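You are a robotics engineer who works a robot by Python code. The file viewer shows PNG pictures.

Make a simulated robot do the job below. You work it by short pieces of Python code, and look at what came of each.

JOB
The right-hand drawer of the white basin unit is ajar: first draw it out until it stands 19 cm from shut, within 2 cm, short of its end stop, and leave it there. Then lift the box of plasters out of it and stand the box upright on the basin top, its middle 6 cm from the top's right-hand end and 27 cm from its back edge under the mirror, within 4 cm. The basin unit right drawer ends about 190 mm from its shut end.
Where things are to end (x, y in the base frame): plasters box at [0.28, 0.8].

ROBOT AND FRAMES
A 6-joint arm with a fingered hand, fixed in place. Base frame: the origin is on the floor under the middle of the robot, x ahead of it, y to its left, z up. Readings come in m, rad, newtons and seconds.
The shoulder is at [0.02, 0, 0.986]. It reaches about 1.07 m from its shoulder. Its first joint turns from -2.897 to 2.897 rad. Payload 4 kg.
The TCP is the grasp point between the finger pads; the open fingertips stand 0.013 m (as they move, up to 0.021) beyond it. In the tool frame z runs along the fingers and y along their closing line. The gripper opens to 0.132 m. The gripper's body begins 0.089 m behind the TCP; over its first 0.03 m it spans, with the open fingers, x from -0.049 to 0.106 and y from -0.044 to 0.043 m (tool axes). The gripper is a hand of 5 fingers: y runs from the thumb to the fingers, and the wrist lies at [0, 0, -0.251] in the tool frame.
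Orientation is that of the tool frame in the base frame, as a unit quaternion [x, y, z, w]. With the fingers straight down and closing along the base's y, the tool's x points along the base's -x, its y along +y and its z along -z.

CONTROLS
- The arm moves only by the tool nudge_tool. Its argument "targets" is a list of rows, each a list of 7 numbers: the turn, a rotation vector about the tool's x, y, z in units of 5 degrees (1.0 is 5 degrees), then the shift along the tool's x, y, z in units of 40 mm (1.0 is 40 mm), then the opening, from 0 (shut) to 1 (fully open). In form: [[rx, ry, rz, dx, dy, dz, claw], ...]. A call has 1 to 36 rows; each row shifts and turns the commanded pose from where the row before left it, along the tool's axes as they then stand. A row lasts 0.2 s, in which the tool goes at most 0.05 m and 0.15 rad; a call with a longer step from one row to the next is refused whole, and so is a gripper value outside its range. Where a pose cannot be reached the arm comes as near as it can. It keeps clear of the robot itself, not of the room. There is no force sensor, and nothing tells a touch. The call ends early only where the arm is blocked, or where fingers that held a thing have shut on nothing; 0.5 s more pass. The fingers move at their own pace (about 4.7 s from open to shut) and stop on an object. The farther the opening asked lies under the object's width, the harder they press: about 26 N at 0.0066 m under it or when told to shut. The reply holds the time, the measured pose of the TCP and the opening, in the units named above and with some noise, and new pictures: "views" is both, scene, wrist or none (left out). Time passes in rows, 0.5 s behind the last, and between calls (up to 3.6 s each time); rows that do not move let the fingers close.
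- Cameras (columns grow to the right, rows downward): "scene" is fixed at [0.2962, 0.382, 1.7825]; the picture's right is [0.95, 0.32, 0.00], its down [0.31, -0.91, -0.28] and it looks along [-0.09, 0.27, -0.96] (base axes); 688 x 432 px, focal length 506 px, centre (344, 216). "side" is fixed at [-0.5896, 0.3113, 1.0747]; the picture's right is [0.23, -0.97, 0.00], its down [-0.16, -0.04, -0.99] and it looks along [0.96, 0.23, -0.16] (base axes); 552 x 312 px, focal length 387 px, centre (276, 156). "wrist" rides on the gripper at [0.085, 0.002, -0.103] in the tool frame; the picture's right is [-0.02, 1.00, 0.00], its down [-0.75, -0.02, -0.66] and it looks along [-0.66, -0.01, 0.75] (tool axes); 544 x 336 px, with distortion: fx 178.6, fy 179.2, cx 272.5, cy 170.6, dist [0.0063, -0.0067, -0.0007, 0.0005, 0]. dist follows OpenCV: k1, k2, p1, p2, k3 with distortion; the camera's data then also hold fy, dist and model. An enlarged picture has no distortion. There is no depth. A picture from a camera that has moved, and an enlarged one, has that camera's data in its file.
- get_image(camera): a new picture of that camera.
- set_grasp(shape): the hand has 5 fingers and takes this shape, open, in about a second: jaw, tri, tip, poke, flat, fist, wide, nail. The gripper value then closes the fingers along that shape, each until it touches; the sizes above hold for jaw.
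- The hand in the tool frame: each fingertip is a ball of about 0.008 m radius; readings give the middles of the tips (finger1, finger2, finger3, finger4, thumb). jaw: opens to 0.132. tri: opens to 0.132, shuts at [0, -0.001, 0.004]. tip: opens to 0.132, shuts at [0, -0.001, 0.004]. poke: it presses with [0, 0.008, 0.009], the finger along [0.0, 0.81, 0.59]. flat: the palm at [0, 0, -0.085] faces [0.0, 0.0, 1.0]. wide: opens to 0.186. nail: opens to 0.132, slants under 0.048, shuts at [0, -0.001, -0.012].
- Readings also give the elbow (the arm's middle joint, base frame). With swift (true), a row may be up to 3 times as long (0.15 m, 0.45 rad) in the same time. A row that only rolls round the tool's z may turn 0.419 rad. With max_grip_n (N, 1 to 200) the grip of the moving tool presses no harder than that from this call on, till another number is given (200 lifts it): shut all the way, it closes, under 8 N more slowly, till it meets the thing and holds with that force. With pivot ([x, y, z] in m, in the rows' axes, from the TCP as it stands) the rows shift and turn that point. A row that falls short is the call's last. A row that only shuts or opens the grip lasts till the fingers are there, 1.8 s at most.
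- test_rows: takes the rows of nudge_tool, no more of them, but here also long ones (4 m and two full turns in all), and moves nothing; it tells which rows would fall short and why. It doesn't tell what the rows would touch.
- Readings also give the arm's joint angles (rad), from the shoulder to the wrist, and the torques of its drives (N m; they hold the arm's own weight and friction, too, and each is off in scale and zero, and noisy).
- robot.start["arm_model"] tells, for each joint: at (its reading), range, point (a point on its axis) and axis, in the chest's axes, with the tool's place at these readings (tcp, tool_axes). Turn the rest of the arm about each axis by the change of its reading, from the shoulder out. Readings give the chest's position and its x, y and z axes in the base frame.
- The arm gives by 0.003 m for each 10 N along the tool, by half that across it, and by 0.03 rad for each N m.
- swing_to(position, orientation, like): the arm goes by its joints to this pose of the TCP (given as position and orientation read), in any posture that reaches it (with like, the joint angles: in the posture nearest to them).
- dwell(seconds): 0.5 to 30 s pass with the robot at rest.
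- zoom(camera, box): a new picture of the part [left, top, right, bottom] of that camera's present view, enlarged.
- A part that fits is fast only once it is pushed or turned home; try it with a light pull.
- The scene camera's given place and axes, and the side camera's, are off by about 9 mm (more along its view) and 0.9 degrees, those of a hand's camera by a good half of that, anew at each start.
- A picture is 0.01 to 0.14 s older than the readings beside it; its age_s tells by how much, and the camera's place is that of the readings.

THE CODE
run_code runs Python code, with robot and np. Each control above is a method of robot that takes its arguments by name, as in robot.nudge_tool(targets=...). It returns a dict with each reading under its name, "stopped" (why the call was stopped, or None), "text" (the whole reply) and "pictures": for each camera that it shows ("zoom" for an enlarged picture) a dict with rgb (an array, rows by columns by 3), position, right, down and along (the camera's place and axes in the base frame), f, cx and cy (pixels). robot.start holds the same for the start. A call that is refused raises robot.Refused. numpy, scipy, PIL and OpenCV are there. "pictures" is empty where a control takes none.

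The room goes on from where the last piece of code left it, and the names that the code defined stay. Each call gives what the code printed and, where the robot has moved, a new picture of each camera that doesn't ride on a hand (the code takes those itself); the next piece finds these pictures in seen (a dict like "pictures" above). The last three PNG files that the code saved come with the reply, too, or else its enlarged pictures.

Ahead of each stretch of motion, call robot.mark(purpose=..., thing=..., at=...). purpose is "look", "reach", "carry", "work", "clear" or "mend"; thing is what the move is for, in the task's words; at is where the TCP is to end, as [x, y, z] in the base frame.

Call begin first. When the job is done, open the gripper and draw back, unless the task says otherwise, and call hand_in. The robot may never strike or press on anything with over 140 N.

Request:
begin()

```text
The code runs in /workdir/runs/start0.
t: 0.0
position: [0.2585, 0.2067, 1.0983]
orientation: [0.0, 1.0, 0.0, 0.0]
gripper_width: 0.1319
shape: jaw
fingertips: [[0.0351, 0.074, 0.0054], [0.0114, 0.0736, 0.0046], [-0.012, 0.0736, 0.0048], [-0.0352, 0.0739, 0.005], [0.0002, -0.0765, 0.0031]]
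joint angles: [-0.712, -0.159, 0.0, 2.098, 0.0, 1.203, -0.859]
joint torques: [-0.67, -7.7, 0.12, -7.17, -0.03, 0.02, 0.08]
elbow: [-0.0029, -0.0207, 1.4421]
chest position: [-0.0005, -0.0006, 0.9856]
chest axes: [[1.0, 0.0, 0.0], [0.0, 1.0, 0.0], [0.0, 0.0, 1.0]]
at 0 s; pictures: scene, side
```

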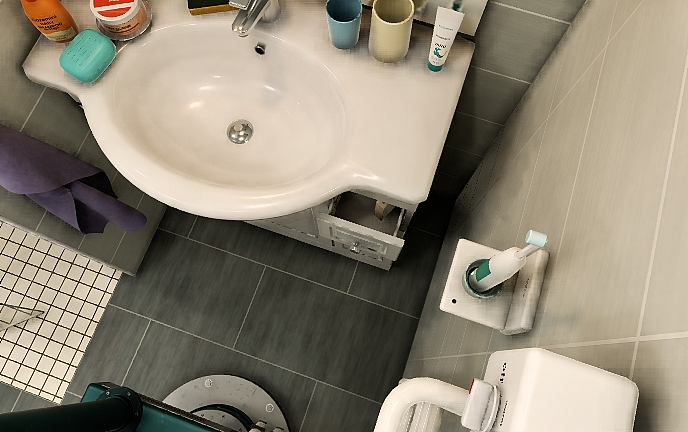

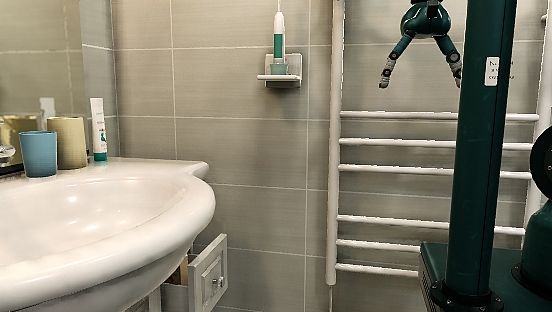

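```python
from PIL import Image
print(robot.start.keys())
print(robot.start['arm_model'])
for k,v in robot.start['pictures'].items():
    print(k,{a:b for a,b in v.items() if a!='rgb'})
r=robot.zoom(camera='scene',box=[300,160,440,290]); z1=r['pictures']['zoom']; Image.fromarray(z1['rgb']).save('z1.png'); print({a:b for a,b in z1.items() if a!='rgb'}, z1['rgb'].shape)
r=robot.zoom(camera='side',box=[140,210,260,312]); z2=r['pictures']['zoom']; Image.fromarray(z2['rgb']).save('z2.png'); print({a:b for a,b in z2.items() if a!='rgb'}, z2['rgb'].shape)
r=robot.get_image(camera='wrist'); w0=r['pictures']['wrist']; Image.fromarray(w0['rgb']).save('w0.png'); print({a:b for a,b in w0.items() if a!='rgb'}); print(r['text'])
```

```text
dict_keys(['stopped', 'text', 't', 'position', 'orientation', 'gripper_width', 'shape', 'fingertips', 'joint angles', 'joint torques', 'elbow', 'chest position', 'chest axes', 'pictures', 'arm_model'])
{'at': [-0.71244, -0.15917, 0.0, 2.09806, -0.00017, 1.20288, -0.85835], 'range': [[-2.86234, 2.86234], [-1.46608, 2.05949], [0.0, 0.0], [0.03491, 2.56563], [-1.46608, 1.46608], [-2.00713, 2.00713], [-3.00197, 3.00197]], 'point': [[0.02, 0.0, -0.1761], [0.02, 0.0, 0.0], [0.0036, -0.0141, 0.1347], [-0.0044, -0.0211, 0.4554], [0.1995, 0.155, 0.3947], [0.2588, 0.2063, 0.3645], [0.2588, 0.2063, 0.2945]], 'axis': [[0.0, 0.0, -1.0], [-0.6537, 0.7568, 0.0], [0.0, 0.0, 0.0], [-0.6537, 0.7568, 0.0], [-0.2723, -0.2352, -0.933], [-0.6538, 0.7567, 0.0], [-0.0001, 0.0, -1.0]], 'slides': [False, False, False, False, False, False, False], 'tcp': [0.2588, 0.2063, 0.1131], 'tool_axes': [[-1.0, -0.0001, 0.0001], [-0.0001, 1.0, 0.0], [-0.0001, 0.0, -1.0]]}
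scene {'position': array([0.2962, 0.382 , 1.7825]), 'right': array([0.9473, 0.3202, 0.    ]), 'down': array([ 0.307 , -0.9081, -0.2847]), 'along': array([-0.0912,  0.2698, -0.9586]), 'f': 506.3, 'cx': 344.0, 'cy': 216.0, 'age_s': 0.022}
wrist {'position': array([0.1738, 0.209 , 1.2018]), 'right': array([ 1.950e-02,  9.998e-01, -4.000e-04]), 'down': array([ 0.7519, -0.0144,  0.6592]), 'along': array([ 0.659 , -0.0132, -0.752 ]), 'f': 178.6, 'cx': 272.5, 'cy': 170.6, 'fy': 179.2, 'dist': array([ 0.0063, -0.0067, -0.0007,  0.0005,  0.    ]), 'model': 'radial', 'age_s': 0.021}
side {'position': array([-0.5896,  0.3113,  1.0747]), 'right': array([ 0.2341, -0.9722,  0.    ]), 'down': array([-0.1555, -0.0374, -0.9871]), 'along': array([ 0.9597,  0.2311, -0.1599]), 'f': 387.1, 'cx': 276.0, 'cy': 156.0, 'age_s': 0.015}
{'position': array([0.2962, 0.382 , 1.7825]), 'right': array([0.9473, 0.3202, 0.    ]), 'down': array([ 0.307 , -0.9081, -0.2847]), 'along': array([-0.0912,  0.2698, -0.9586]), 'f': 1682.3, 'cx': 257.6, 'cy': 186.1, 'age_s': 0.022} (432, 688, 3)
{'position': array([-0.5896,  0.3113,  1.0747]), 'right': array([ 0.2341, -0.9722,  0.    ]), 'down': array([-0.1555, -0.0374, -0.9871]), 'along': array([ 0.9597,  0.2311, -0.1599]), 'f': 1184.1, 'cx': 508.5, 'cy': -165.2, 'age_s': 0.015} (312, 552, 3)
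{'position': array([0.1738, 0.209 , 1.2018]), 'right': array([ 1.950e-02,  9.998e-01, -4.000e-04]), 'down': array([ 0.7519, -0.0144,  0.6592]), 'along': array([ 0.659 , -0.0132, -0.752 ]), 'f': 178.6, 'cx': 272.5, 'cy': 170.6, 'fy': 179.2, 'dist': array([ 0.0063, -0.0067, -0.0007,  0.0005,  0.    ]), 'model': 'radial', 'age_s': 0.021}
taken
at 0 s; pictures: z1.png, z2.png, w0.png
```

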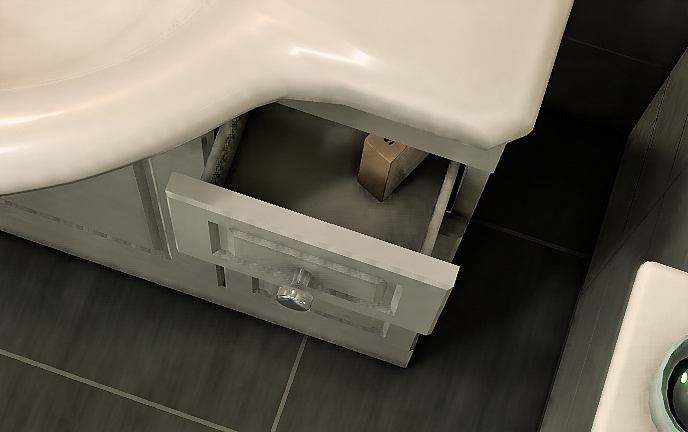

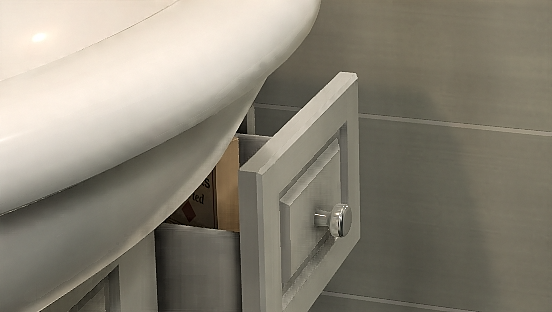

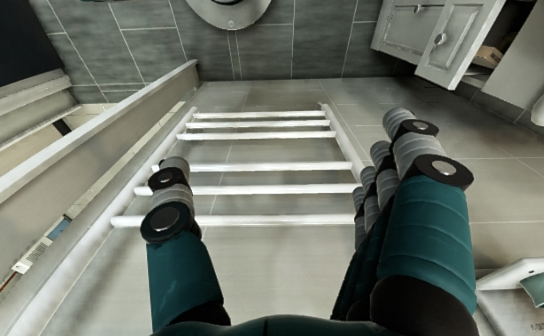

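```python
import cv2
def ray(c,u,v):
    if 'dist' in c:
        K=np.array([[c['f'],0,c['cx']],[0,c['fy'],c['cy']],[0,0,1]])
        x,y=cv2.undistortPoints(np.array([[[u,v]]],float),K,c['dist'])[0,0]
    else:
        x=(u-c['cx'])/c['f']; y=(v-c['cy'])/c.get('fy',c['f'])
    d=c['along']+x*c['right']+y*c['down']
    return np.array(c['position']),d/np.linalg.norm(d)
def tri(*obs):
    A=np.zeros((3,3));b=np.zeros(3);rs=[]
    for c,u,v in obs:
        p,d=ray(c,u,v);M=np.eye(3)-np.outer(d,d);A+=M;b+=M@p;rs.append((p,M))
    X=np.linalg.solve(A,b)
    return X.round(4),[round(float(np.linalg.norm(M@(X-p))),4) for p,M in rs]
def onp(c,u,v,val,ax=2):
    p,d=ray(c,u,v);return (p+d*(val-p[ax])/d[ax]).round(4)
def proj(c,X):
    d=np.array(X)-c['position'];z=d@c['along'];x=d@c['right']/z;y=d@c['down']/z
    if 'dist' in c:
        k1,k2,p1,p2,k3=c['dist'];r2=x*x+y*y;s=1+k1*r2+k2*r2*r2
        x,y=x*s+2*p1*x*y+p2*(r2+2*x*x),y*s+p1*(r2+2*y*y)+2*p2*x*y
    return np.array([c['cx']+c['f']*x,c['cy']+c.get('fy',c['f'])*y])
print('knob',tri((z1,294,297),(z2,341,220)))
print('front top-left',tri((z1,166,192),(z2,261,171)))
print('front top-right',tri((z1,452,288),(z2,357,76)))
print('back top-left',tri((z1,172,173),(z2,240,167)))
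print('back top-right',tri((z1,459,266),(z2,340,72)))
print('bottom right',tri((z1,431,335),(z2,360,238)))
def Z(cam,box,name,up=1):
    c=robot.zoom(camera=cam,box=box)['pictures']['zoom']; im=Image.fromarray(c['rgb'])
    if up!=1: im=im.resize((im.width*up,im.height*up),Image.BICUBIC)
    im.save(name); return c
z3=Z('scene',[310,0,540,230],'z3.png',2)
z4=Z('side',[0,80,240,240],'z4.png',2)
z5=Z('wrist',[400,0,544,110],'z5.png',2)
```

```text
knob (array([0.2353, 0.6432, 0.6215]), [0.0036, 0.0036])
front top-left (array([0.1364, 0.6638, 0.7057]), [0.0023, 0.0023])
front top-right (array([0.3359, 0.6652, 0.7022]), [0.0044, 0.0044])
back top-left (array([0.1356, 0.6783, 0.7072]), [0.0034, 0.0034])
back top-right (array([0.3357, 0.6805, 0.7044]), [0.0047, 0.0047])
bottom right (array([0.3371, 0.6655, 0.5505]), [0.005, 0.005])
at 0 s; pictures: z3.png, z4.png, z5.png
```

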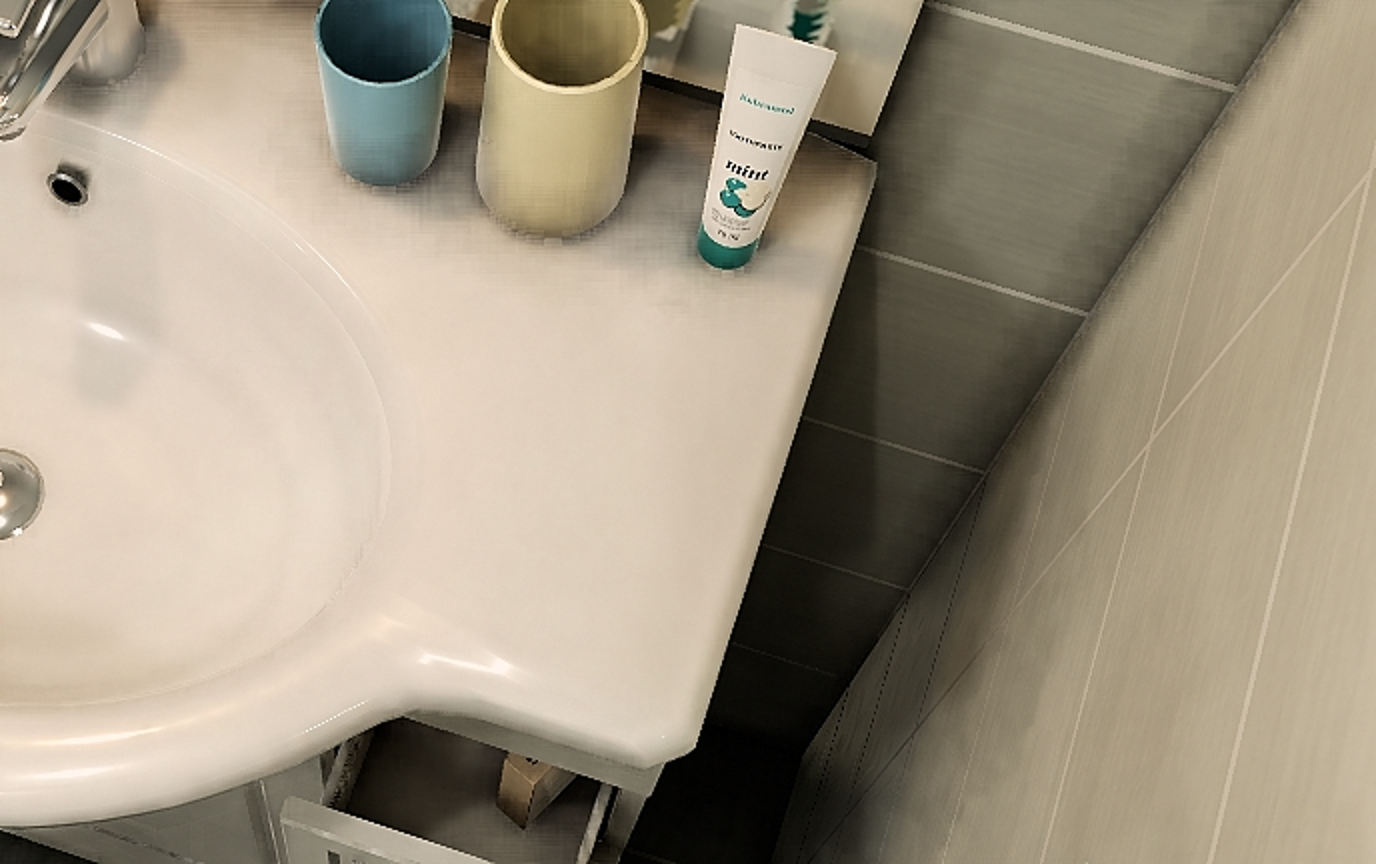

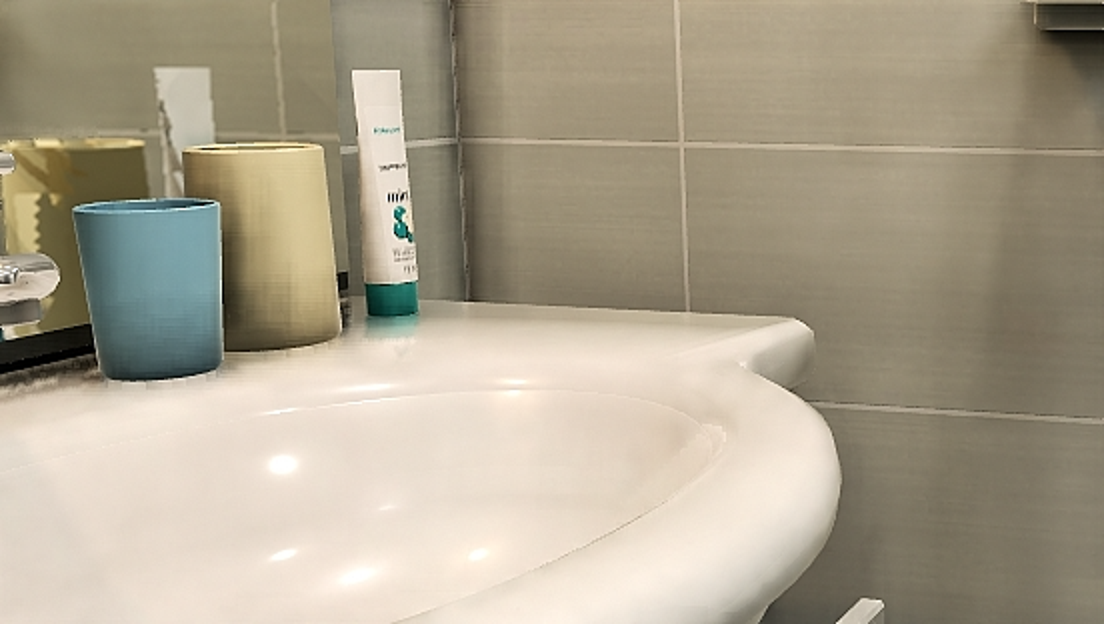

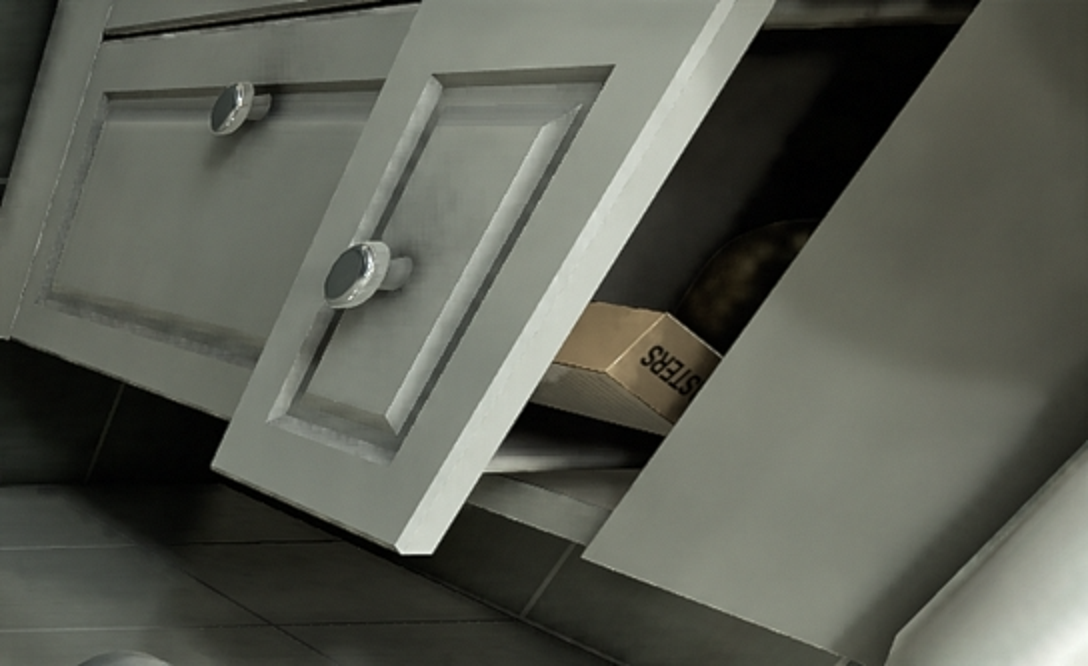

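```python
print(z3['rgb'].shape,z4['rgb'].shape,z5['rgb'].shape,{a:b for a,b in z5.items() if a!='rgb'})
print('knob',tri((z1,294,301),(z2,346,220),(z5,346/2,274/2)))
print('front top-right',tri((z1,452,288),(z2,357,76),(z5,398/2,552/2)))
print('back top-right',tri((z1,459,266),(z2,340,72),(z5,433/2,554/2)))
print('bottom right',tri((z1,431,335),(z2,360,238),(z5,211/2,468/2)))
print('apron corner',tri((z1,493,172),(z5,582/2,557/2)))
print('box top front-left',tri((z1,365,140),(z5,667/2,312/2)))
print('box top front-right',tri((z1,391,162),(z5,606/2,372/2)))
print('tube base',tri((z3,726/2,250/2),(z4,392/2,314/2)))
print('tube top l',tri((z3,736/2,25/2),(z4,352/2,70/2)))
print('tube top r',tri((z3,836/2,52/2),(z4,400/2,70/2)))
z6=Z('wrist',[350,0,480,90],'z6.png',2)
z7=Z('scene',[320,175,420,275],'z7.png',2)
z8=Z('side',[360,0,500,100],'z8.png',2)
```

```text
(432, 688, 3) (312, 552, 3) (333, 544, 3) {'position': array([0.1738, 0.209 , 1.2018]), 'right': array([ 1.950e-02,  9.998e-01, -4.000e-04]), 'down': array([ 0.7519, -0.0144,  0.6592]), 'along': array([ 0.659 , -0.0132, -0.752 ]), 'f': 491.7, 'cx': -284.4, 'cy': 498.4, 'age_s': 0.021}
knob (array([0.2342, 0.6402, 0.6234]), [0.0047, 0.002, 0.003])
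front top-right (array([0.3343, 0.6659, 0.7048]), [0.0063, 0.0032, 0.0038])
back top-right (array([0.3345, 0.6813, 0.707 ]), [0.0064, 0.0035, 0.0036])
bottom right (array([0.3343, 0.6662, 0.5534]), [0.0073, 0.0033, 0.0043])
apron corner (array([0.3357, 0.741 , 0.7214]), [0.0038, 0.0038])
box top front-left (array([0.2468, 0.7491, 0.6782]), [0.0041, 0.0041])
box top front-right (array([0.2688, 0.7398, 0.6781]), [0.0038, 0.0038])
tube base (array([0.2818, 0.9915, 0.8969]), [0.0061, 0.0061])
tube top l (array([0.2574, 0.9911, 1.0609]), [0.004, 0.004])
tube top r (array([0.3041, 0.9916, 1.0606]), [0.0037, 0.0037])
at 0 s; pictures: z6.png, z7.png, z8.png
```

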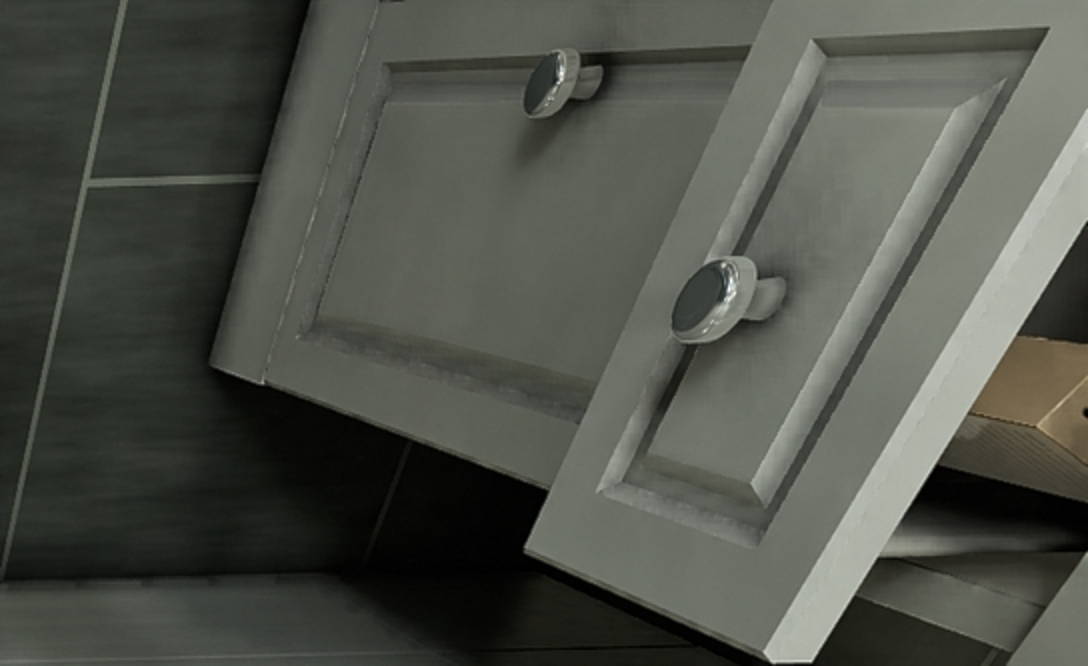

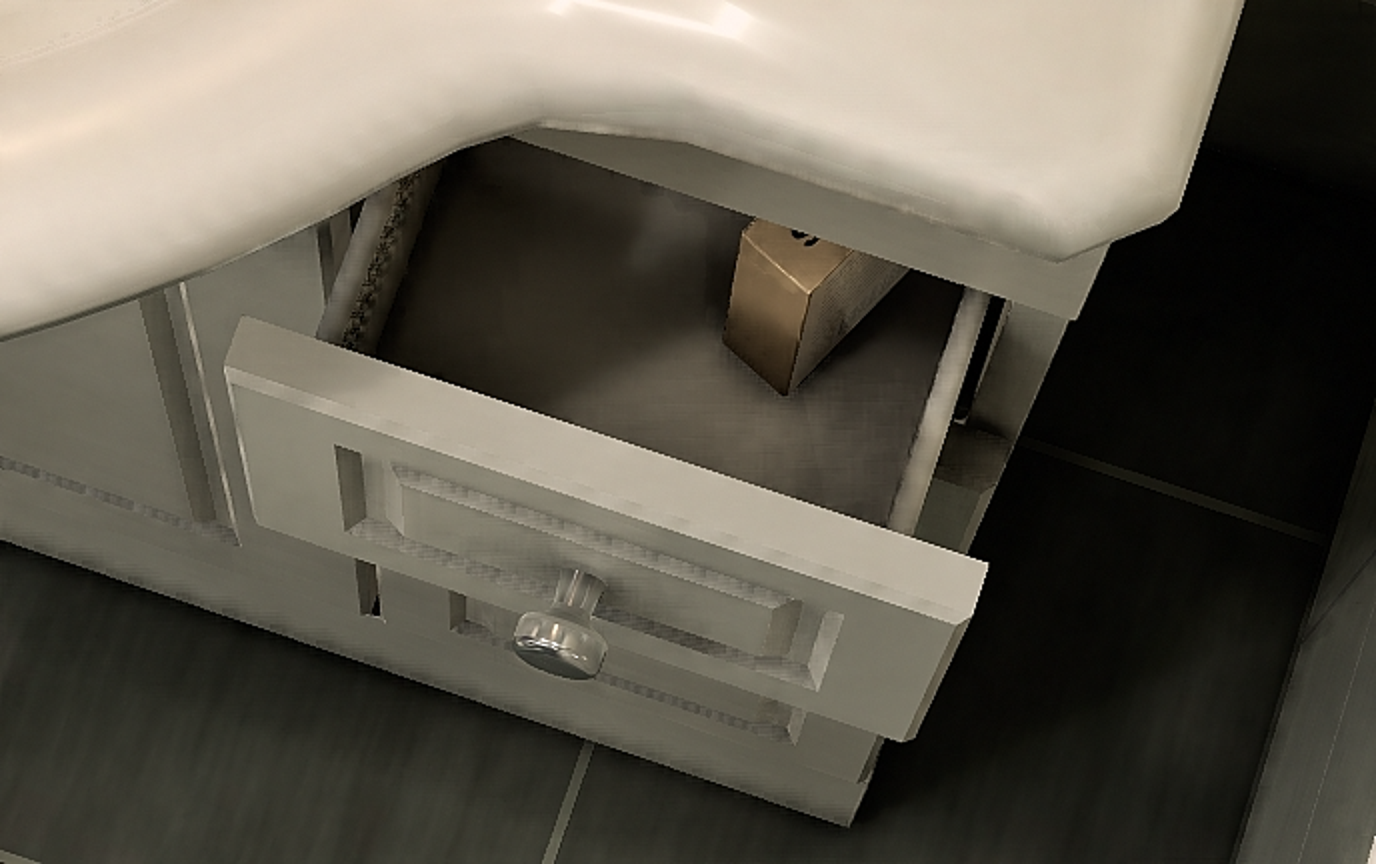

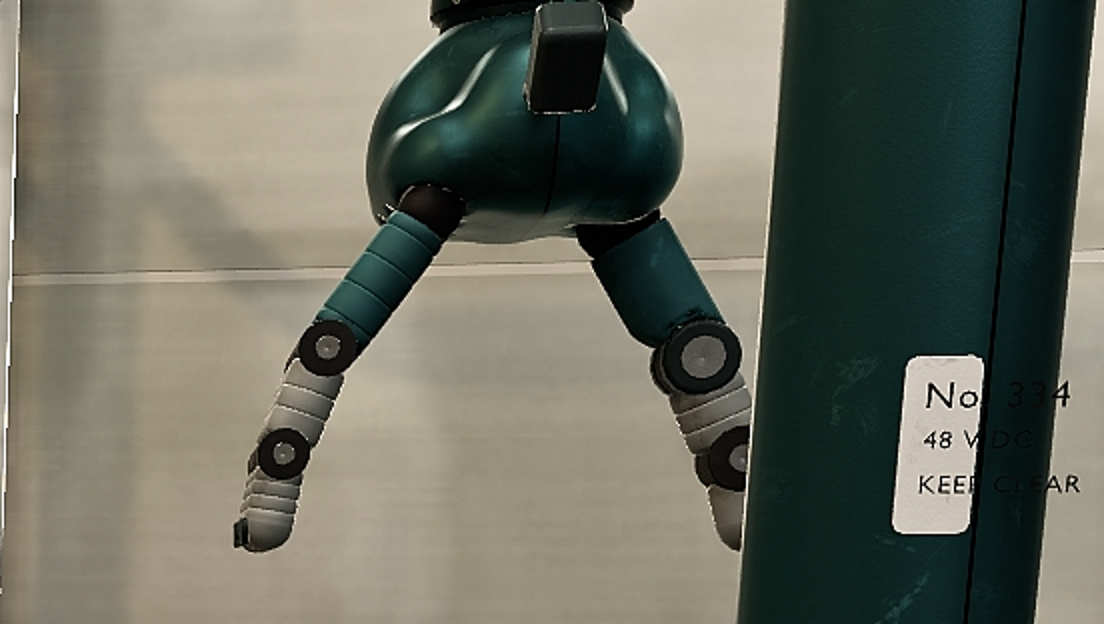

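```python
from scipy.spatial.transform import Rotation as Rot, Slerp
from scipy.optimize import least_squares
S=robot.start['pictures']['scene'];D=robot.start['pictures']['side']
print('lower knob on x=.2343',onp(z6,544/2,84/2,0.2343,0),'upper',onp(z6,698/2,300/2,0.2343,0))
print('plinth corner',tri((z6,210/2,366/2),(z7,850/2,826/2)))
print('lower drawer bottom right',tri((z6,264/2,383/2),(z7,862/2,782/2)))
print('lower recess BR',tri((z6,297/2,339/2),(z7,795/2,745/2)))
print('upper recess BR',tri((z6,597/2,491/2),(z7,818/2,690/2)))
print('upper BR',tri((z6,524/2,550/2),(z7,912/2,738/2)))
print('box bottom FR',onp(z7,786/2,395/2,0.7398,1),onp(z7,809/2,293/2,0.7398,1))
print('brush head',tri((S,535,240),(D,278,-5)))
print('side wall R', tri((z7,915/2,500/2),(z2,255,136)))
for u,v in [(430,197),(417,205),(365,192),(350,190),(330,200),(300,212),(260,219),(200,214)]:
    print((u,v),onp(S,u,v,0.875))
for u,v in [(476,43),(460,35)]: print('back',onp(S,u,v,0.897))
print('wall foot',onp(S,455,200,0),onp(S,405,370,0))
z9=Z('scene',[360,210,660,432],'z9.png',2)
z10=Z('side',[230,0,552,312],'z10.png',2)
```

```text
lower knob on x=.2343 [  0.2343 -10.5742  19.1877] upper [0.2343 0.6576 0.6028]
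plinth corner (array([0.335 , 0.7426, 0.0147]), [0.0076, 0.0076])
lower drawer bottom right (array([0.3325, 0.7403, 0.1134]), [0.0068, 0.0068])
lower recess BR (array([0.3034, 0.7393, 0.1428]), [0.0067, 0.0067])
upper recess BR (array([0.3033, 0.6572, 0.5958]), [0.0043, 0.0043])
upper BR (array([0.3328, 0.6599, 0.5646]), [0.0045, 0.0045])
box bottom FR [0.273  0.7398 0.5755] [0.2722 0.7398 0.6728]
brush head (array([0.4285, 0.5488, 1.3228]), [0.0024, 0.0024])
side wall R (array([0.3075, 0.7266, 0.6485]), [0.0258, 0.0258])
(430, 197) [0.3519 0.725  0.875 ]
(417, 205) [0.3331 0.7019 0.875 ]
(365, 192) [0.2324 0.6952 0.875 ]
(350, 190) [0.2042 0.6899 0.875 ]
(330, 200) [0.1747 0.6588 0.875 ]
(300, 212) [0.1292 0.6184 0.875 ]
(260, 219) [0.0632 0.5817 0.875 ]
(200, 214) [-0.0468  0.5548  0.875 ]
back [0.3485 1.0642 0.897 ]
back [0.3128 1.0722 0.897 ]
wall foot [0.4966 1.0741 0.    ] [0.4946 0.4369 0.    ]
at 0 s; pictures: z9.png, z10.png
```

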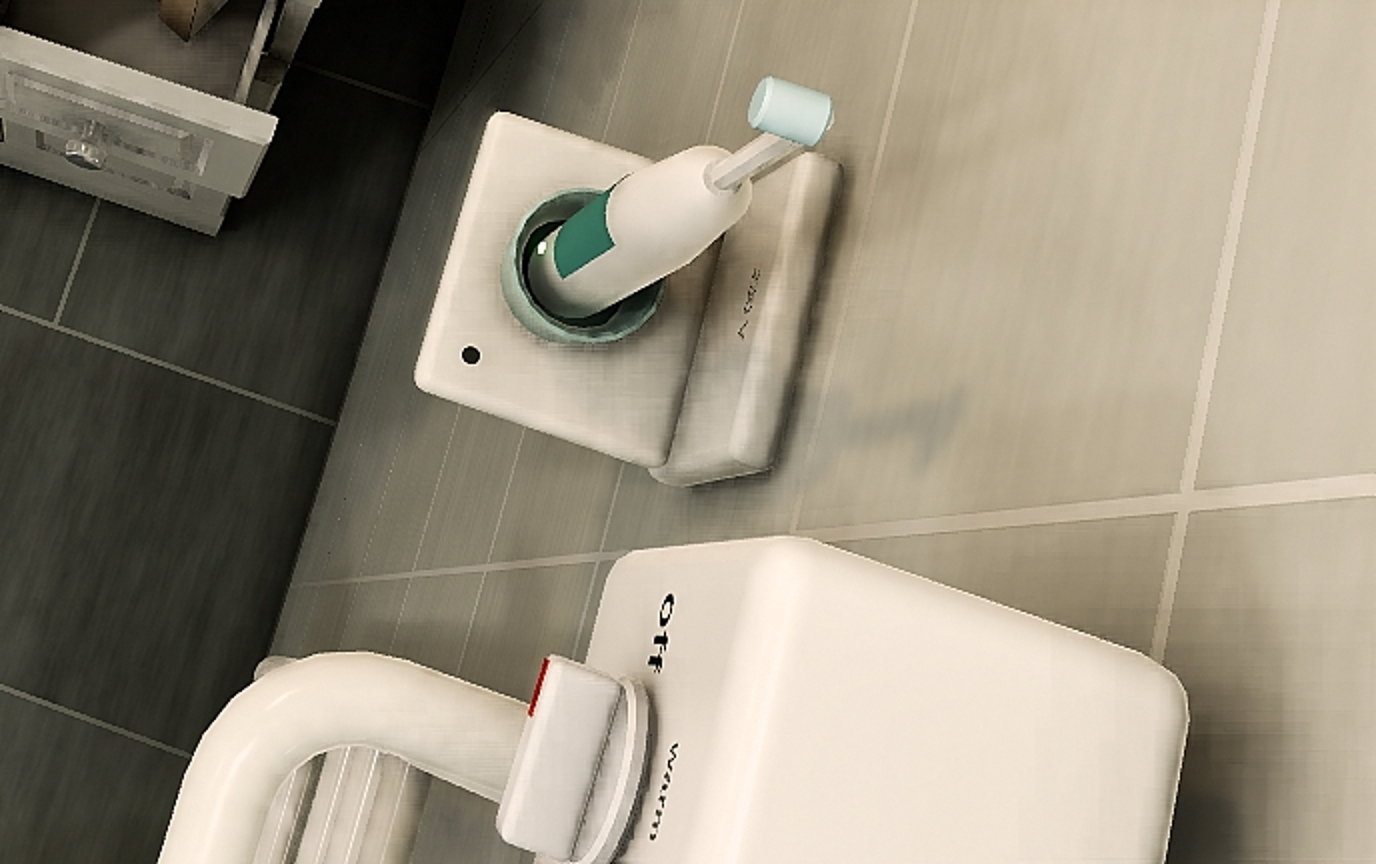

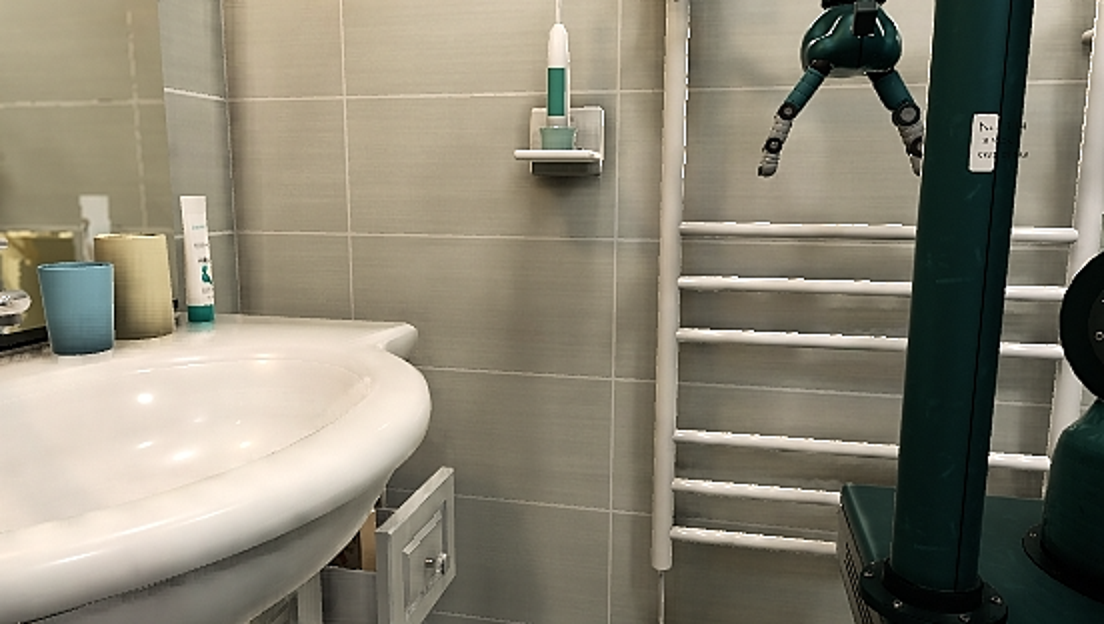

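```python
AM=robot.start['arm_model'];CH=np.array([0,0,0.9856])
def fk(q):
    T=np.eye(4);pts=[]
    for i in range(7):
        p=np.array(AM['point'][i]);a=np.array(AM['axis'][i])
        pts.append(T[:3,:3]@p+T[:3,3]+CH)
        if np.linalg.norm(a)<.5: continue
        R=Rot.from_rotvec(a/np.linalg.norm(a)*(q[i]-AM['at'][i])).as_matrix()
        M=np.eye(4);M[:3,:3]=R;M[:3,3]=p-R@p;T=T@M
    return T[:3,:3]@np.array(AM['tcp'])+T[:3,3]+CH, Rot.from_matrix(T[:3,:3]@np.array(AM['tool_axes']).T),pts
def ik(p,R,q0):
    idx=[0,1,3,4,5,6]
    def f(x):
        q=np.zeros(7);q[idx]=x;pp,RR,_=fk(q);return np.r_[pp-p,0.3*(RR*R.inv()).as_rotvec()]
    s=least_squares(f,np.array(q0)[idx]);q=np.zeros(7);q[idx]=s.x;return q,np.linalg.norm(s.fun)
def axes(z,x):
    z=np.array(z,float);z/=np.linalg.norm(z);x=np.array(x,float);x-=z*(x@z);x/=np.linalg.norm(x)
    return Rot.from_matrix(np.c_[x,np.cross(z,x),z])
cmd={'p':np.array([0.2587,0.2065,1.0985]),'R':Rot.from_quat([0,1,0,0]),'g':1.0}
last=robot.start
def rows_for(poses):
    p,R=cmd['p'],cmd['R'];rows=[]
    for P,Q,g in poses:
        rows.append([*( (R.inv()*Q).as_rotvec()/np.radians(5)),*(R.inv().apply(P-p)/0.04),float(g)]);p,R=P,Q
    return [[float(x) for x in r] for r in rows]
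def show(poses,every=2):
    q=np.array(last['joint angles'])
    for i,(P,Q,g) in enumerate(poses):
        q,e=ik(P,Q,q)
        if i%every==0 or i==len(poses)-1:
            pts=fk(q)[2];print(i,P.round(3),'q',q.round(2),'e%.4f'%e,'wr',pts[5].round(2),'el',pts[3].round(2))
    rw=np.array(rows_for(poses));print('max step',np.linalg.norm(rw[:,3:6],axis=1).max()*.04,np.linalg.norm(rw[:,:3],axis=1).max()*np.radians(5))
def go(poses,**kw):
    global last
    r=robot.nudge_tool(targets=rows_for(poses),**kw);last=r
    cmd['p'],cmd['R'],cmd['g']=poses[-1]
    print(r['text']);print('stopped',r['stopped'],'err',(np.array(r['position'])-cmd['p']).round(4),(Rot.from_quat(r['orientation'])*cmd['R'].inv()).as_rotvec().round(4))
    return r
def bez(pts,t):
    pts=[np.array(p,float) for p in pts]
    while len(pts)>1: pts=[a*(1-t)+b*t for a,b in zip(pts,pts[1:])]
    return pts[0]
sm=lambda t:(lambda u:u*u*(3-2*u))(min(max(t,0),1))
def curve(ctrl,R1,g1,n,rspan=(0,1),gspan=(0,1)):
    sl=Slerp([0,1],Rot.concatenate([cmd['R'],R1]));out=[]
    for i in range(1,n+1):
        t=i/n
        out.append((bez([cmd['p']]+ctrl,sm(t)),sl(sm((t-rspan[0])/(rspan[1]-rspan[0]))),cmd['g']+(g1-cmd['g'])*min(max((t-gspan[0])/(gspan[1]-gspan[0]),0),1)))
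    return out
print('robot box',onp(S,90,385,0.76),onp(S,240,432,0.76),onp(D,421,243,0.76))
Rk=axes([0,1,0],[0,0,-1])
P1=curve([[0.25,0.36,0.92],[0.235,0.46,0.625],[0.235,0.575,0.625]],Rk,0.45,24)
show(P1)
print(robot.test_rows(targets=rows_for(P1))['text'])
for y in (0.64,0.53,0.49):
    q,e=ik(np.array([0.235,y,0.625]),Rk,[-1,0.8,0,2,0.5,-1,-2]);print(y,q.round(2),e)
```

```text
robot box [-0.1541  0.1938  0.76  ] [0.1496 0.2084 0.76  ] [0.245  0.1947 0.76  ]
0 [0.259 0.209 1.096] q [-0.72 -0.16  0.    2.11 -0.    1.19 -0.86] e0.0000 wr [0.26 0.21 1.35] el [-0.   -0.02  1.44]
2 [0.258 0.226 1.075] q [-0.76 -0.16  0.    2.17 -0.01  1.06 -0.86] e0.0000 wr [0.24 0.21 1.33] el [-0.   -0.02  1.44]
4 [0.256 0.256 1.035] q [-0.82 -0.14  0.    2.28 -0.01  0.81 -0.88] e0.0000 wr [0.22 0.22 1.28] el [ 0.01 -0.02  1.44]
6 [0.253 0.295 0.977] q [-0.9  -0.06  0.    2.43 -0.    0.42 -0.92] e0.0000 wr [0.2  0.23 1.21] el [0.03 0.01 1.44]
8 [0.249 0.338 0.907] q [-0.97  0.12  0.    2.59 -0.01 -0.11 -0.99] e0.0000 wr [0.18 0.23 1.12] el [0.07 0.08 1.43]
10 [0.245 0.383 0.832] q [-1.01  0.46  0.    2.69 -0.05 -0.75 -1.14] e0.0000 wr [0.16 0.24 1.02] el [0.15 0.2  1.37]
12 [0.242 0.427 0.76 ] q [-0.83  0.94  0.    2.68 -0.9  -1.25 -2.23] e0.0085 wr [0.16 0.25 0.91] el [0.28 0.29 1.22]
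14 [0.239 0.468 0.701] q [-1.18  1.17  0.    2.52  0.51 -1.69 -0.77] e0.0000 wr [0.17 0.25 0.81] el [0.18 0.4  1.12]
16 [0.237 0.505 0.659] q [-1.17  1.36  0.    2.32  0.59 -1.88 -0.83] e0.0000 wr [0.18 0.27 0.73] el [0.2  0.42 1.04]
18 [0.236 0.537 0.636] q [-1.17  1.47  0.    2.14  0.72 -1.99 -0.81] e0.0000 wr [0.2  0.29 0.67] el [0.2  0.42 0.99]
20 [0.235 0.56  0.627] q [-1.16  1.54  0.    2.    0.84 -2.06 -0.77] e0.0000 wr [0.22 0.31 0.64] el [0.2  0.42 0.96]
22 [0.235 0.573 0.625] q [-1.16  1.57  0.    1.92  0.91 -2.1  -0.73] e0.0000 wr [0.23 0.32 0.63] el [0.2  0.42 0.95]
23 [0.235 0.575 0.625] q [-1.16  1.57  0.    1.91  0.91 -2.1  -0.73] e0.0000 wr [0.24 0.32 0.62] el [0.2  0.42 0.94]
max step 0.043989341745680664 0.13059668534888122
would fall short: row 9, 10, 11, 12, 13, 14, 15, 16, 17, 18, 19, 20, 21, 22, 23 (row 9: joint 3 at its end (1 is at the shoulder); short by 0.011 m and 0.035 rad; no clear posture reaches the last pose from here; it does with the tool turned by [0.0, 0.0, -0.262] rad about the base axes)
fingertips at the last pose, as now bent (base frame): [[0.161, 0.58, 0.59], [0.161, 0.58, 0.613], [0.161, 0.58, 0.637], [0.161, 0.58, 0.66], [0.311, 0.578, 0.625]]
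0.64 [-1.23  1.58  0.    1.74  1.1  -1.95 -0.51] 6.896551762087645e-10
0.53 [-1.1   1.59  0.    2.01  0.86 -2.22 -0.82] 6.951857529179061e-10
0.49 [-1.03  1.61  0.    2.08  0.85 -2.32 -0.88] 1.15816013304263e-11
at 0 s; pictures: scene, side
```

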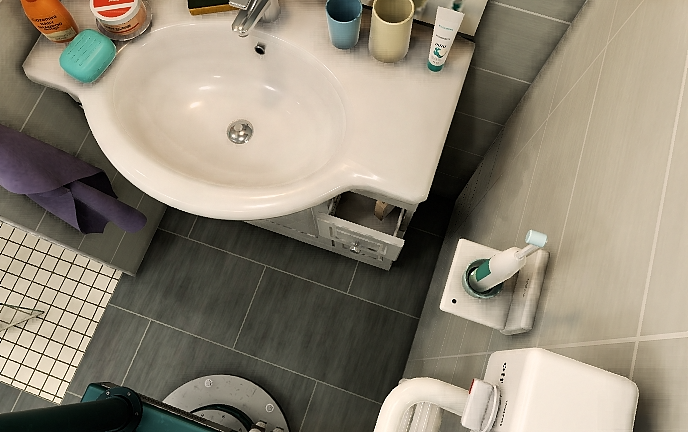

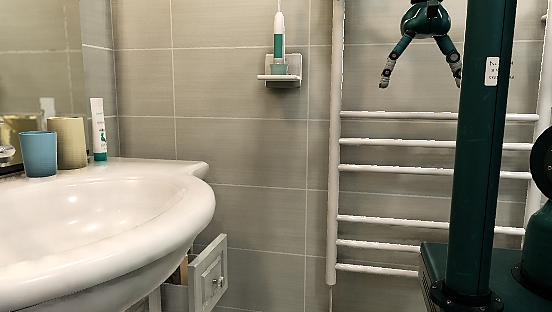

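```python
a=np.radians(25)
Rd=axes([0,np.sin(a),-np.cos(a)],[-1,0,0])
P1=curve([[0.265,0.42,1.02],[0.272,0.55,0.80],[0.272,0.635,0.745]],Rd,0.34,22)
show(P1)
print(robot.test_rows(targets=rows_for(P1))['text'])
for y in (0.67,0.56):
    q,e=ik(np.array([0.272,y,0.69]),Rd,[-1,0.8,0,2,0.5,-1,-1]);print(y,q.round(2),e)
```

```text
0 [0.259 0.21  1.097] q [-0.72 -0.15  0.    2.1  -0.01  1.2  -0.85] e0.0000 wr [0.26 0.21 1.35] el [-0.   -0.02  1.44]
2 [0.26  0.238 1.086] q [-0.76 -0.11  0.    2.09 -0.04  1.15 -0.77] e0.0000 wr [0.26 0.23 1.34] el [ 0.01 -0.01  1.44]
4 [0.261 0.286 1.061] q [-0.83 -0.03  0.    2.08 -0.08  1.05 -0.68] e0.0000 wr [0.26 0.27 1.31] el [0.04 0.02 1.44]
6 [0.263 0.346 1.022] q [-0.9   0.09  0.    2.06 -0.11  0.9  -0.59] e0.0000 wr [0.26 0.32 1.27] el [0.07 0.06 1.43]
8 [0.266 0.409 0.971] q [-0.96  0.23  0.    2.04 -0.12  0.73 -0.52] e0.0000 wr [0.27 0.37 1.22] el [0.1  0.12 1.42]
10 [0.268 0.469 0.913] q [-1.01  0.39  0.    2.   -0.14  0.56 -0.48] e0.0000 wr [0.27 0.41 1.16] el [0.13 0.18 1.39]
12 [0.27  0.522 0.856] q [-1.04  0.54  0.    1.95 -0.15  0.41 -0.45] e0.0000 wr [0.27 0.45 1.1 ] el [0.15 0.23 1.36]
14 [0.271 0.566 0.809] q [-1.07  0.66  0.    1.88 -0.17  0.3  -0.43] e0.0000 wr [0.27 0.48 1.05] el [0.17 0.27 1.32]
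16 [0.272 0.599 0.775] q [-1.08  0.76  0.    1.82 -0.18  0.22 -0.42] e0.0000 wr [0.27 0.51 1.01] el [0.18 0.3  1.29]
18 [0.272 0.622 0.755] q [-1.09  0.82  0.    1.78 -0.19  0.17 -0.41] e0.0000 wr [0.27 0.52 0.98] el [0.19 0.32 1.27]
20 [0.272 0.633 0.746] q [-1.1   0.84  0.    1.76 -0.19  0.15 -0.41] e0.0000 wr [0.27 0.53 0.97] el [0.19 0.33 1.26]
21 [0.272 0.635 0.745] q [-1.1   0.85  0.    1.75 -0.2   0.15 -0.41] e0.0000 wr [0.27 0.53 0.97] el [0.19 0.33 1.26]
max step 0.04196617010434509 0.0296679747005047
every row is in reach
fingertips at the last pose, as now bent (base frame): [[0.237, 0.704, 0.772], [0.26, 0.704, 0.772], [0.284, 0.704, 0.772], [0.307, 0.704, 0.772], [0.272, 0.567, 0.71]]
0.67 [-1.13  0.99  0.    1.62 -0.18  0.13 -0.38] 9.525504933373515e-09
0.56 [-1.03  0.88  0.    1.97 -0.22 -0.08 -0.52] 1.1223318052726838e-08
at 0 s; pictures: scene, side
```

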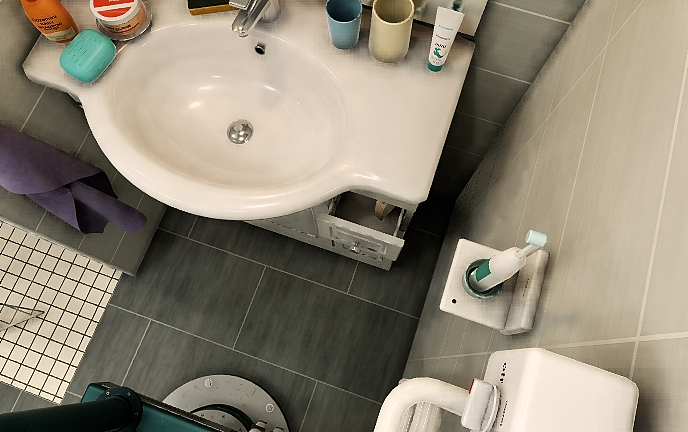

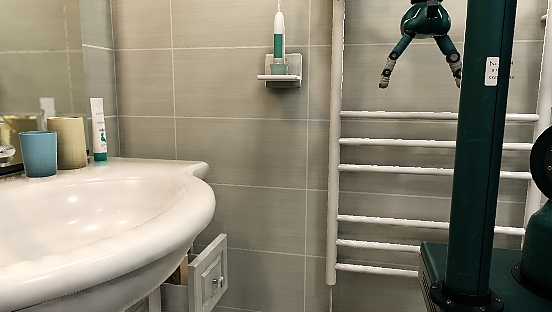

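```python
P1=curve([[0.265,0.42,1.02],[0.272,0.55,0.80],[0.272,0.635,0.745]],Rd,0.36,22,gspan=(0,0.8))
robot.mark(purpose='reach',thing='right-hand drawer of the basin unit',at=[0.272,0.671,0.69])
r=go(P1,views='wrist')
def sv(c,name,up=2):
    im=Image.fromarray(c['rgb']);im.resize((im.width*up,im.height*up),Image.BICUBIC).save(name)
w1=r['pictures']['wrist'];sv(w1,'w1.png')
s1=Z('side',[130,150,330,312],'s1.png',2)
c1=Z('scene',[280,150,460,310],'c1.png',2)
```

```text
t: 4.7
position: [0.2718, 0.6337, 0.7448]
orientation: [0.001, 0.977, 0.215, 0.0]
gripper_width: 0.0482
shape: jaw
fingertips: [[0.0351, 0.0315, 0.0048], [0.0121, 0.0324, 0.0054], [-0.0114, 0.0322, 0.0056], [-0.035, 0.0326, 0.005], [-0.0007, -0.0349, 0.0029]]
joint angles: [-1.096, 0.846, 0.0, 1.754, -0.197, 0.148, -0.405]
joint torques: [-0.33, -35.04, 0.34, -5.08, -0.37, -0.54, 0.01]
elbow: [0.187, 0.3232, 1.2566]
joints allow a turn about the tool's z of: [3.316, -2.443]
chest position: [-0.0005, -0.0006, 0.9856]
chest axes: [[1.0, 0.0, 0.0], [0.0, 1.0, 0.0], [0.0, 0.0, 1.0]]
stopped None err [-0.0002 -0.0013 -0.0002] [-0.0031  0.0004 -0.002 ]
at 5 s; pictures: scene, side, w1.png, s1.png, c1.png
```

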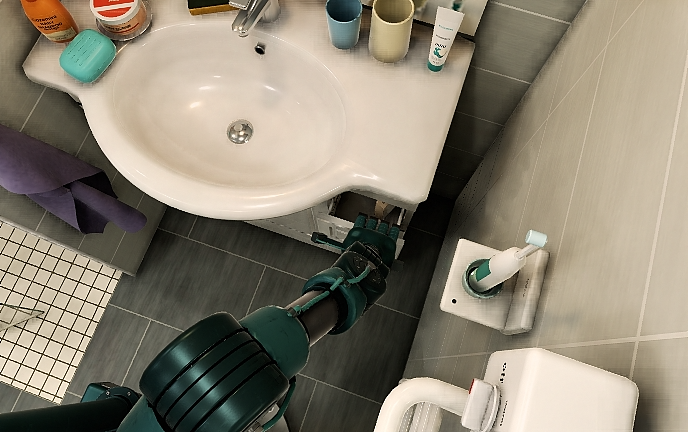

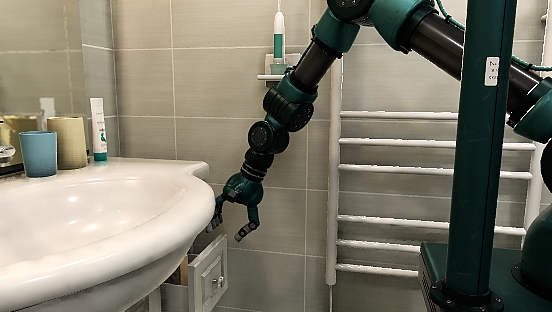

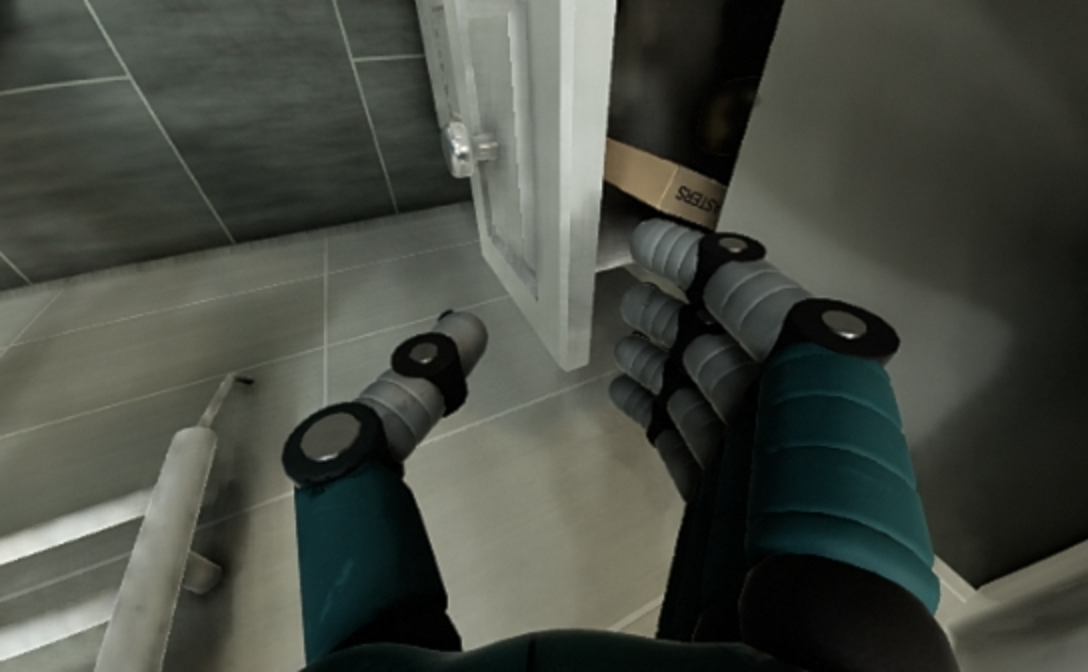

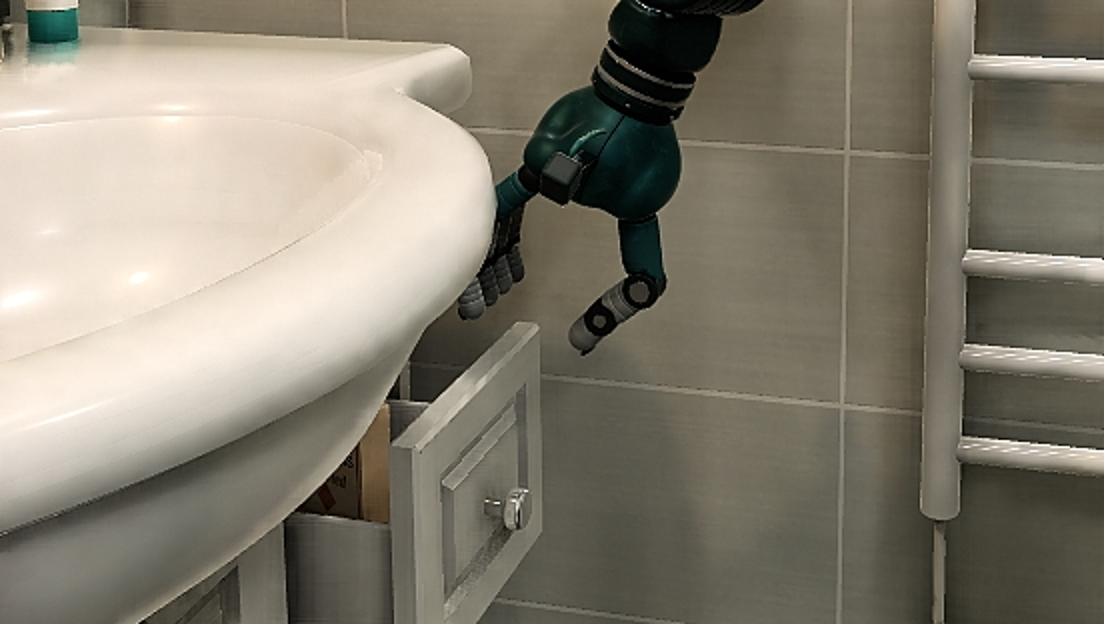

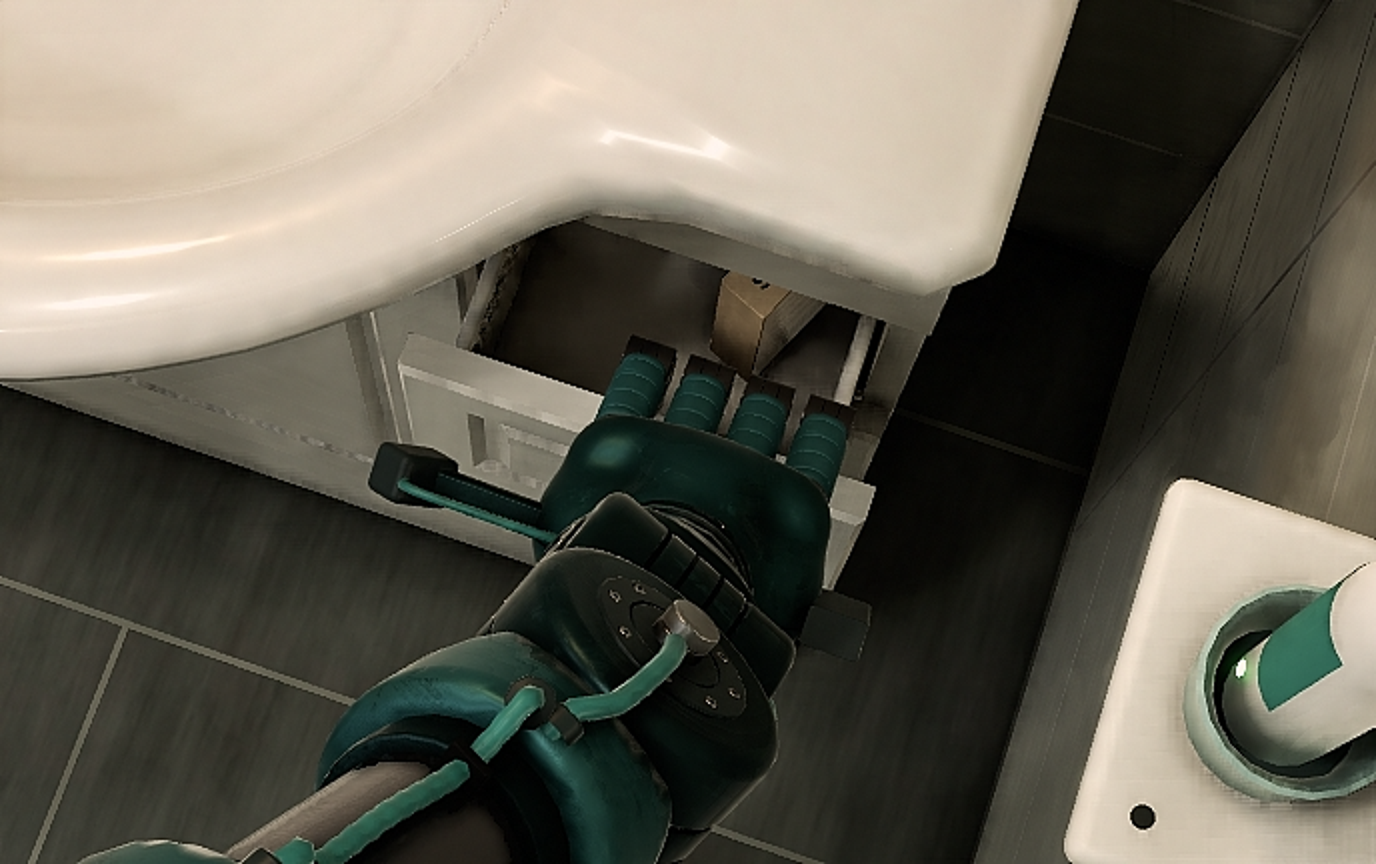

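```python
def tips(r):
    return Rot.from_quat(r['orientation']).apply(np.array(r['fingertips']))+r['position']
T1=tips(r);r1=r
for t in T1: print(t.round(4),(proj(w1,t)*2).round(),(proj(s1,t)*2).round())
print('cam',w1['position'],(proj(s1,w1['position'])*2).round(),(proj(c1,w1['position'])*2).round())
print('back top-right',tri((z1,459,266),(z2,340,72),(z5,433/2,554/2),(w1,588/2,364/2)), tri((z2,340,72),(w1,588/2,364/2)), tri((z5,433/2,554/2),(w1,588/2,364/2)))
print('on z',onp(w1,588/2,364/2,0.706),onp(w1,617/2,0,0.706),onp(w1,560/2,0,0.702),onp(w1,558/2,366/2,0.702))
print('apron',onp(w1,785/2,0,0.72),onp(w1,716/2,228/2,0.72))
wz1=Z('wrist',[190,0,400,200],'wz1.png',2)
wz2=Z('wrist',[290,20,410,130],'wz2.png',2)
```

```text
[0.2368 0.6644 0.7537] [643. 224.] [488. 305.]
[0.2598 0.6654 0.7535] [635. 286.] [501. 293.]
[0.2833 0.6653 0.7532] [626. 336.] [515. 282.]
[0.3069 0.6653 0.7539] [620. 378.] [528. 269.]
[0.2724 0.6032 0.7275] [452. 322.] [600. 333.]
cam [0.1902 0.5922 0.8392] [571. 200.] [454. 484.]
back top-right (array([0.3352, 0.6788, 0.71  ]), [0.0045, 0.007, 0.0041, 0.0062]) (array([0.3624, 0.6921, 0.6935]), [0.004, 0.004]) (array([0.3287, 0.6697, 0.7227]), [0.001, 0.001])
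on z [0.3472 0.6794 0.706 ] [0.1842 0.6795 0.706 ] [0.184  0.6611 0.702 ] [0.3443 0.6606 0.702 ]
apron [0.1849 0.7389 0.72  ] [0.2666 0.7387 0.72  ]
at 5 s; pictures: wz1.png, wz2.png
```

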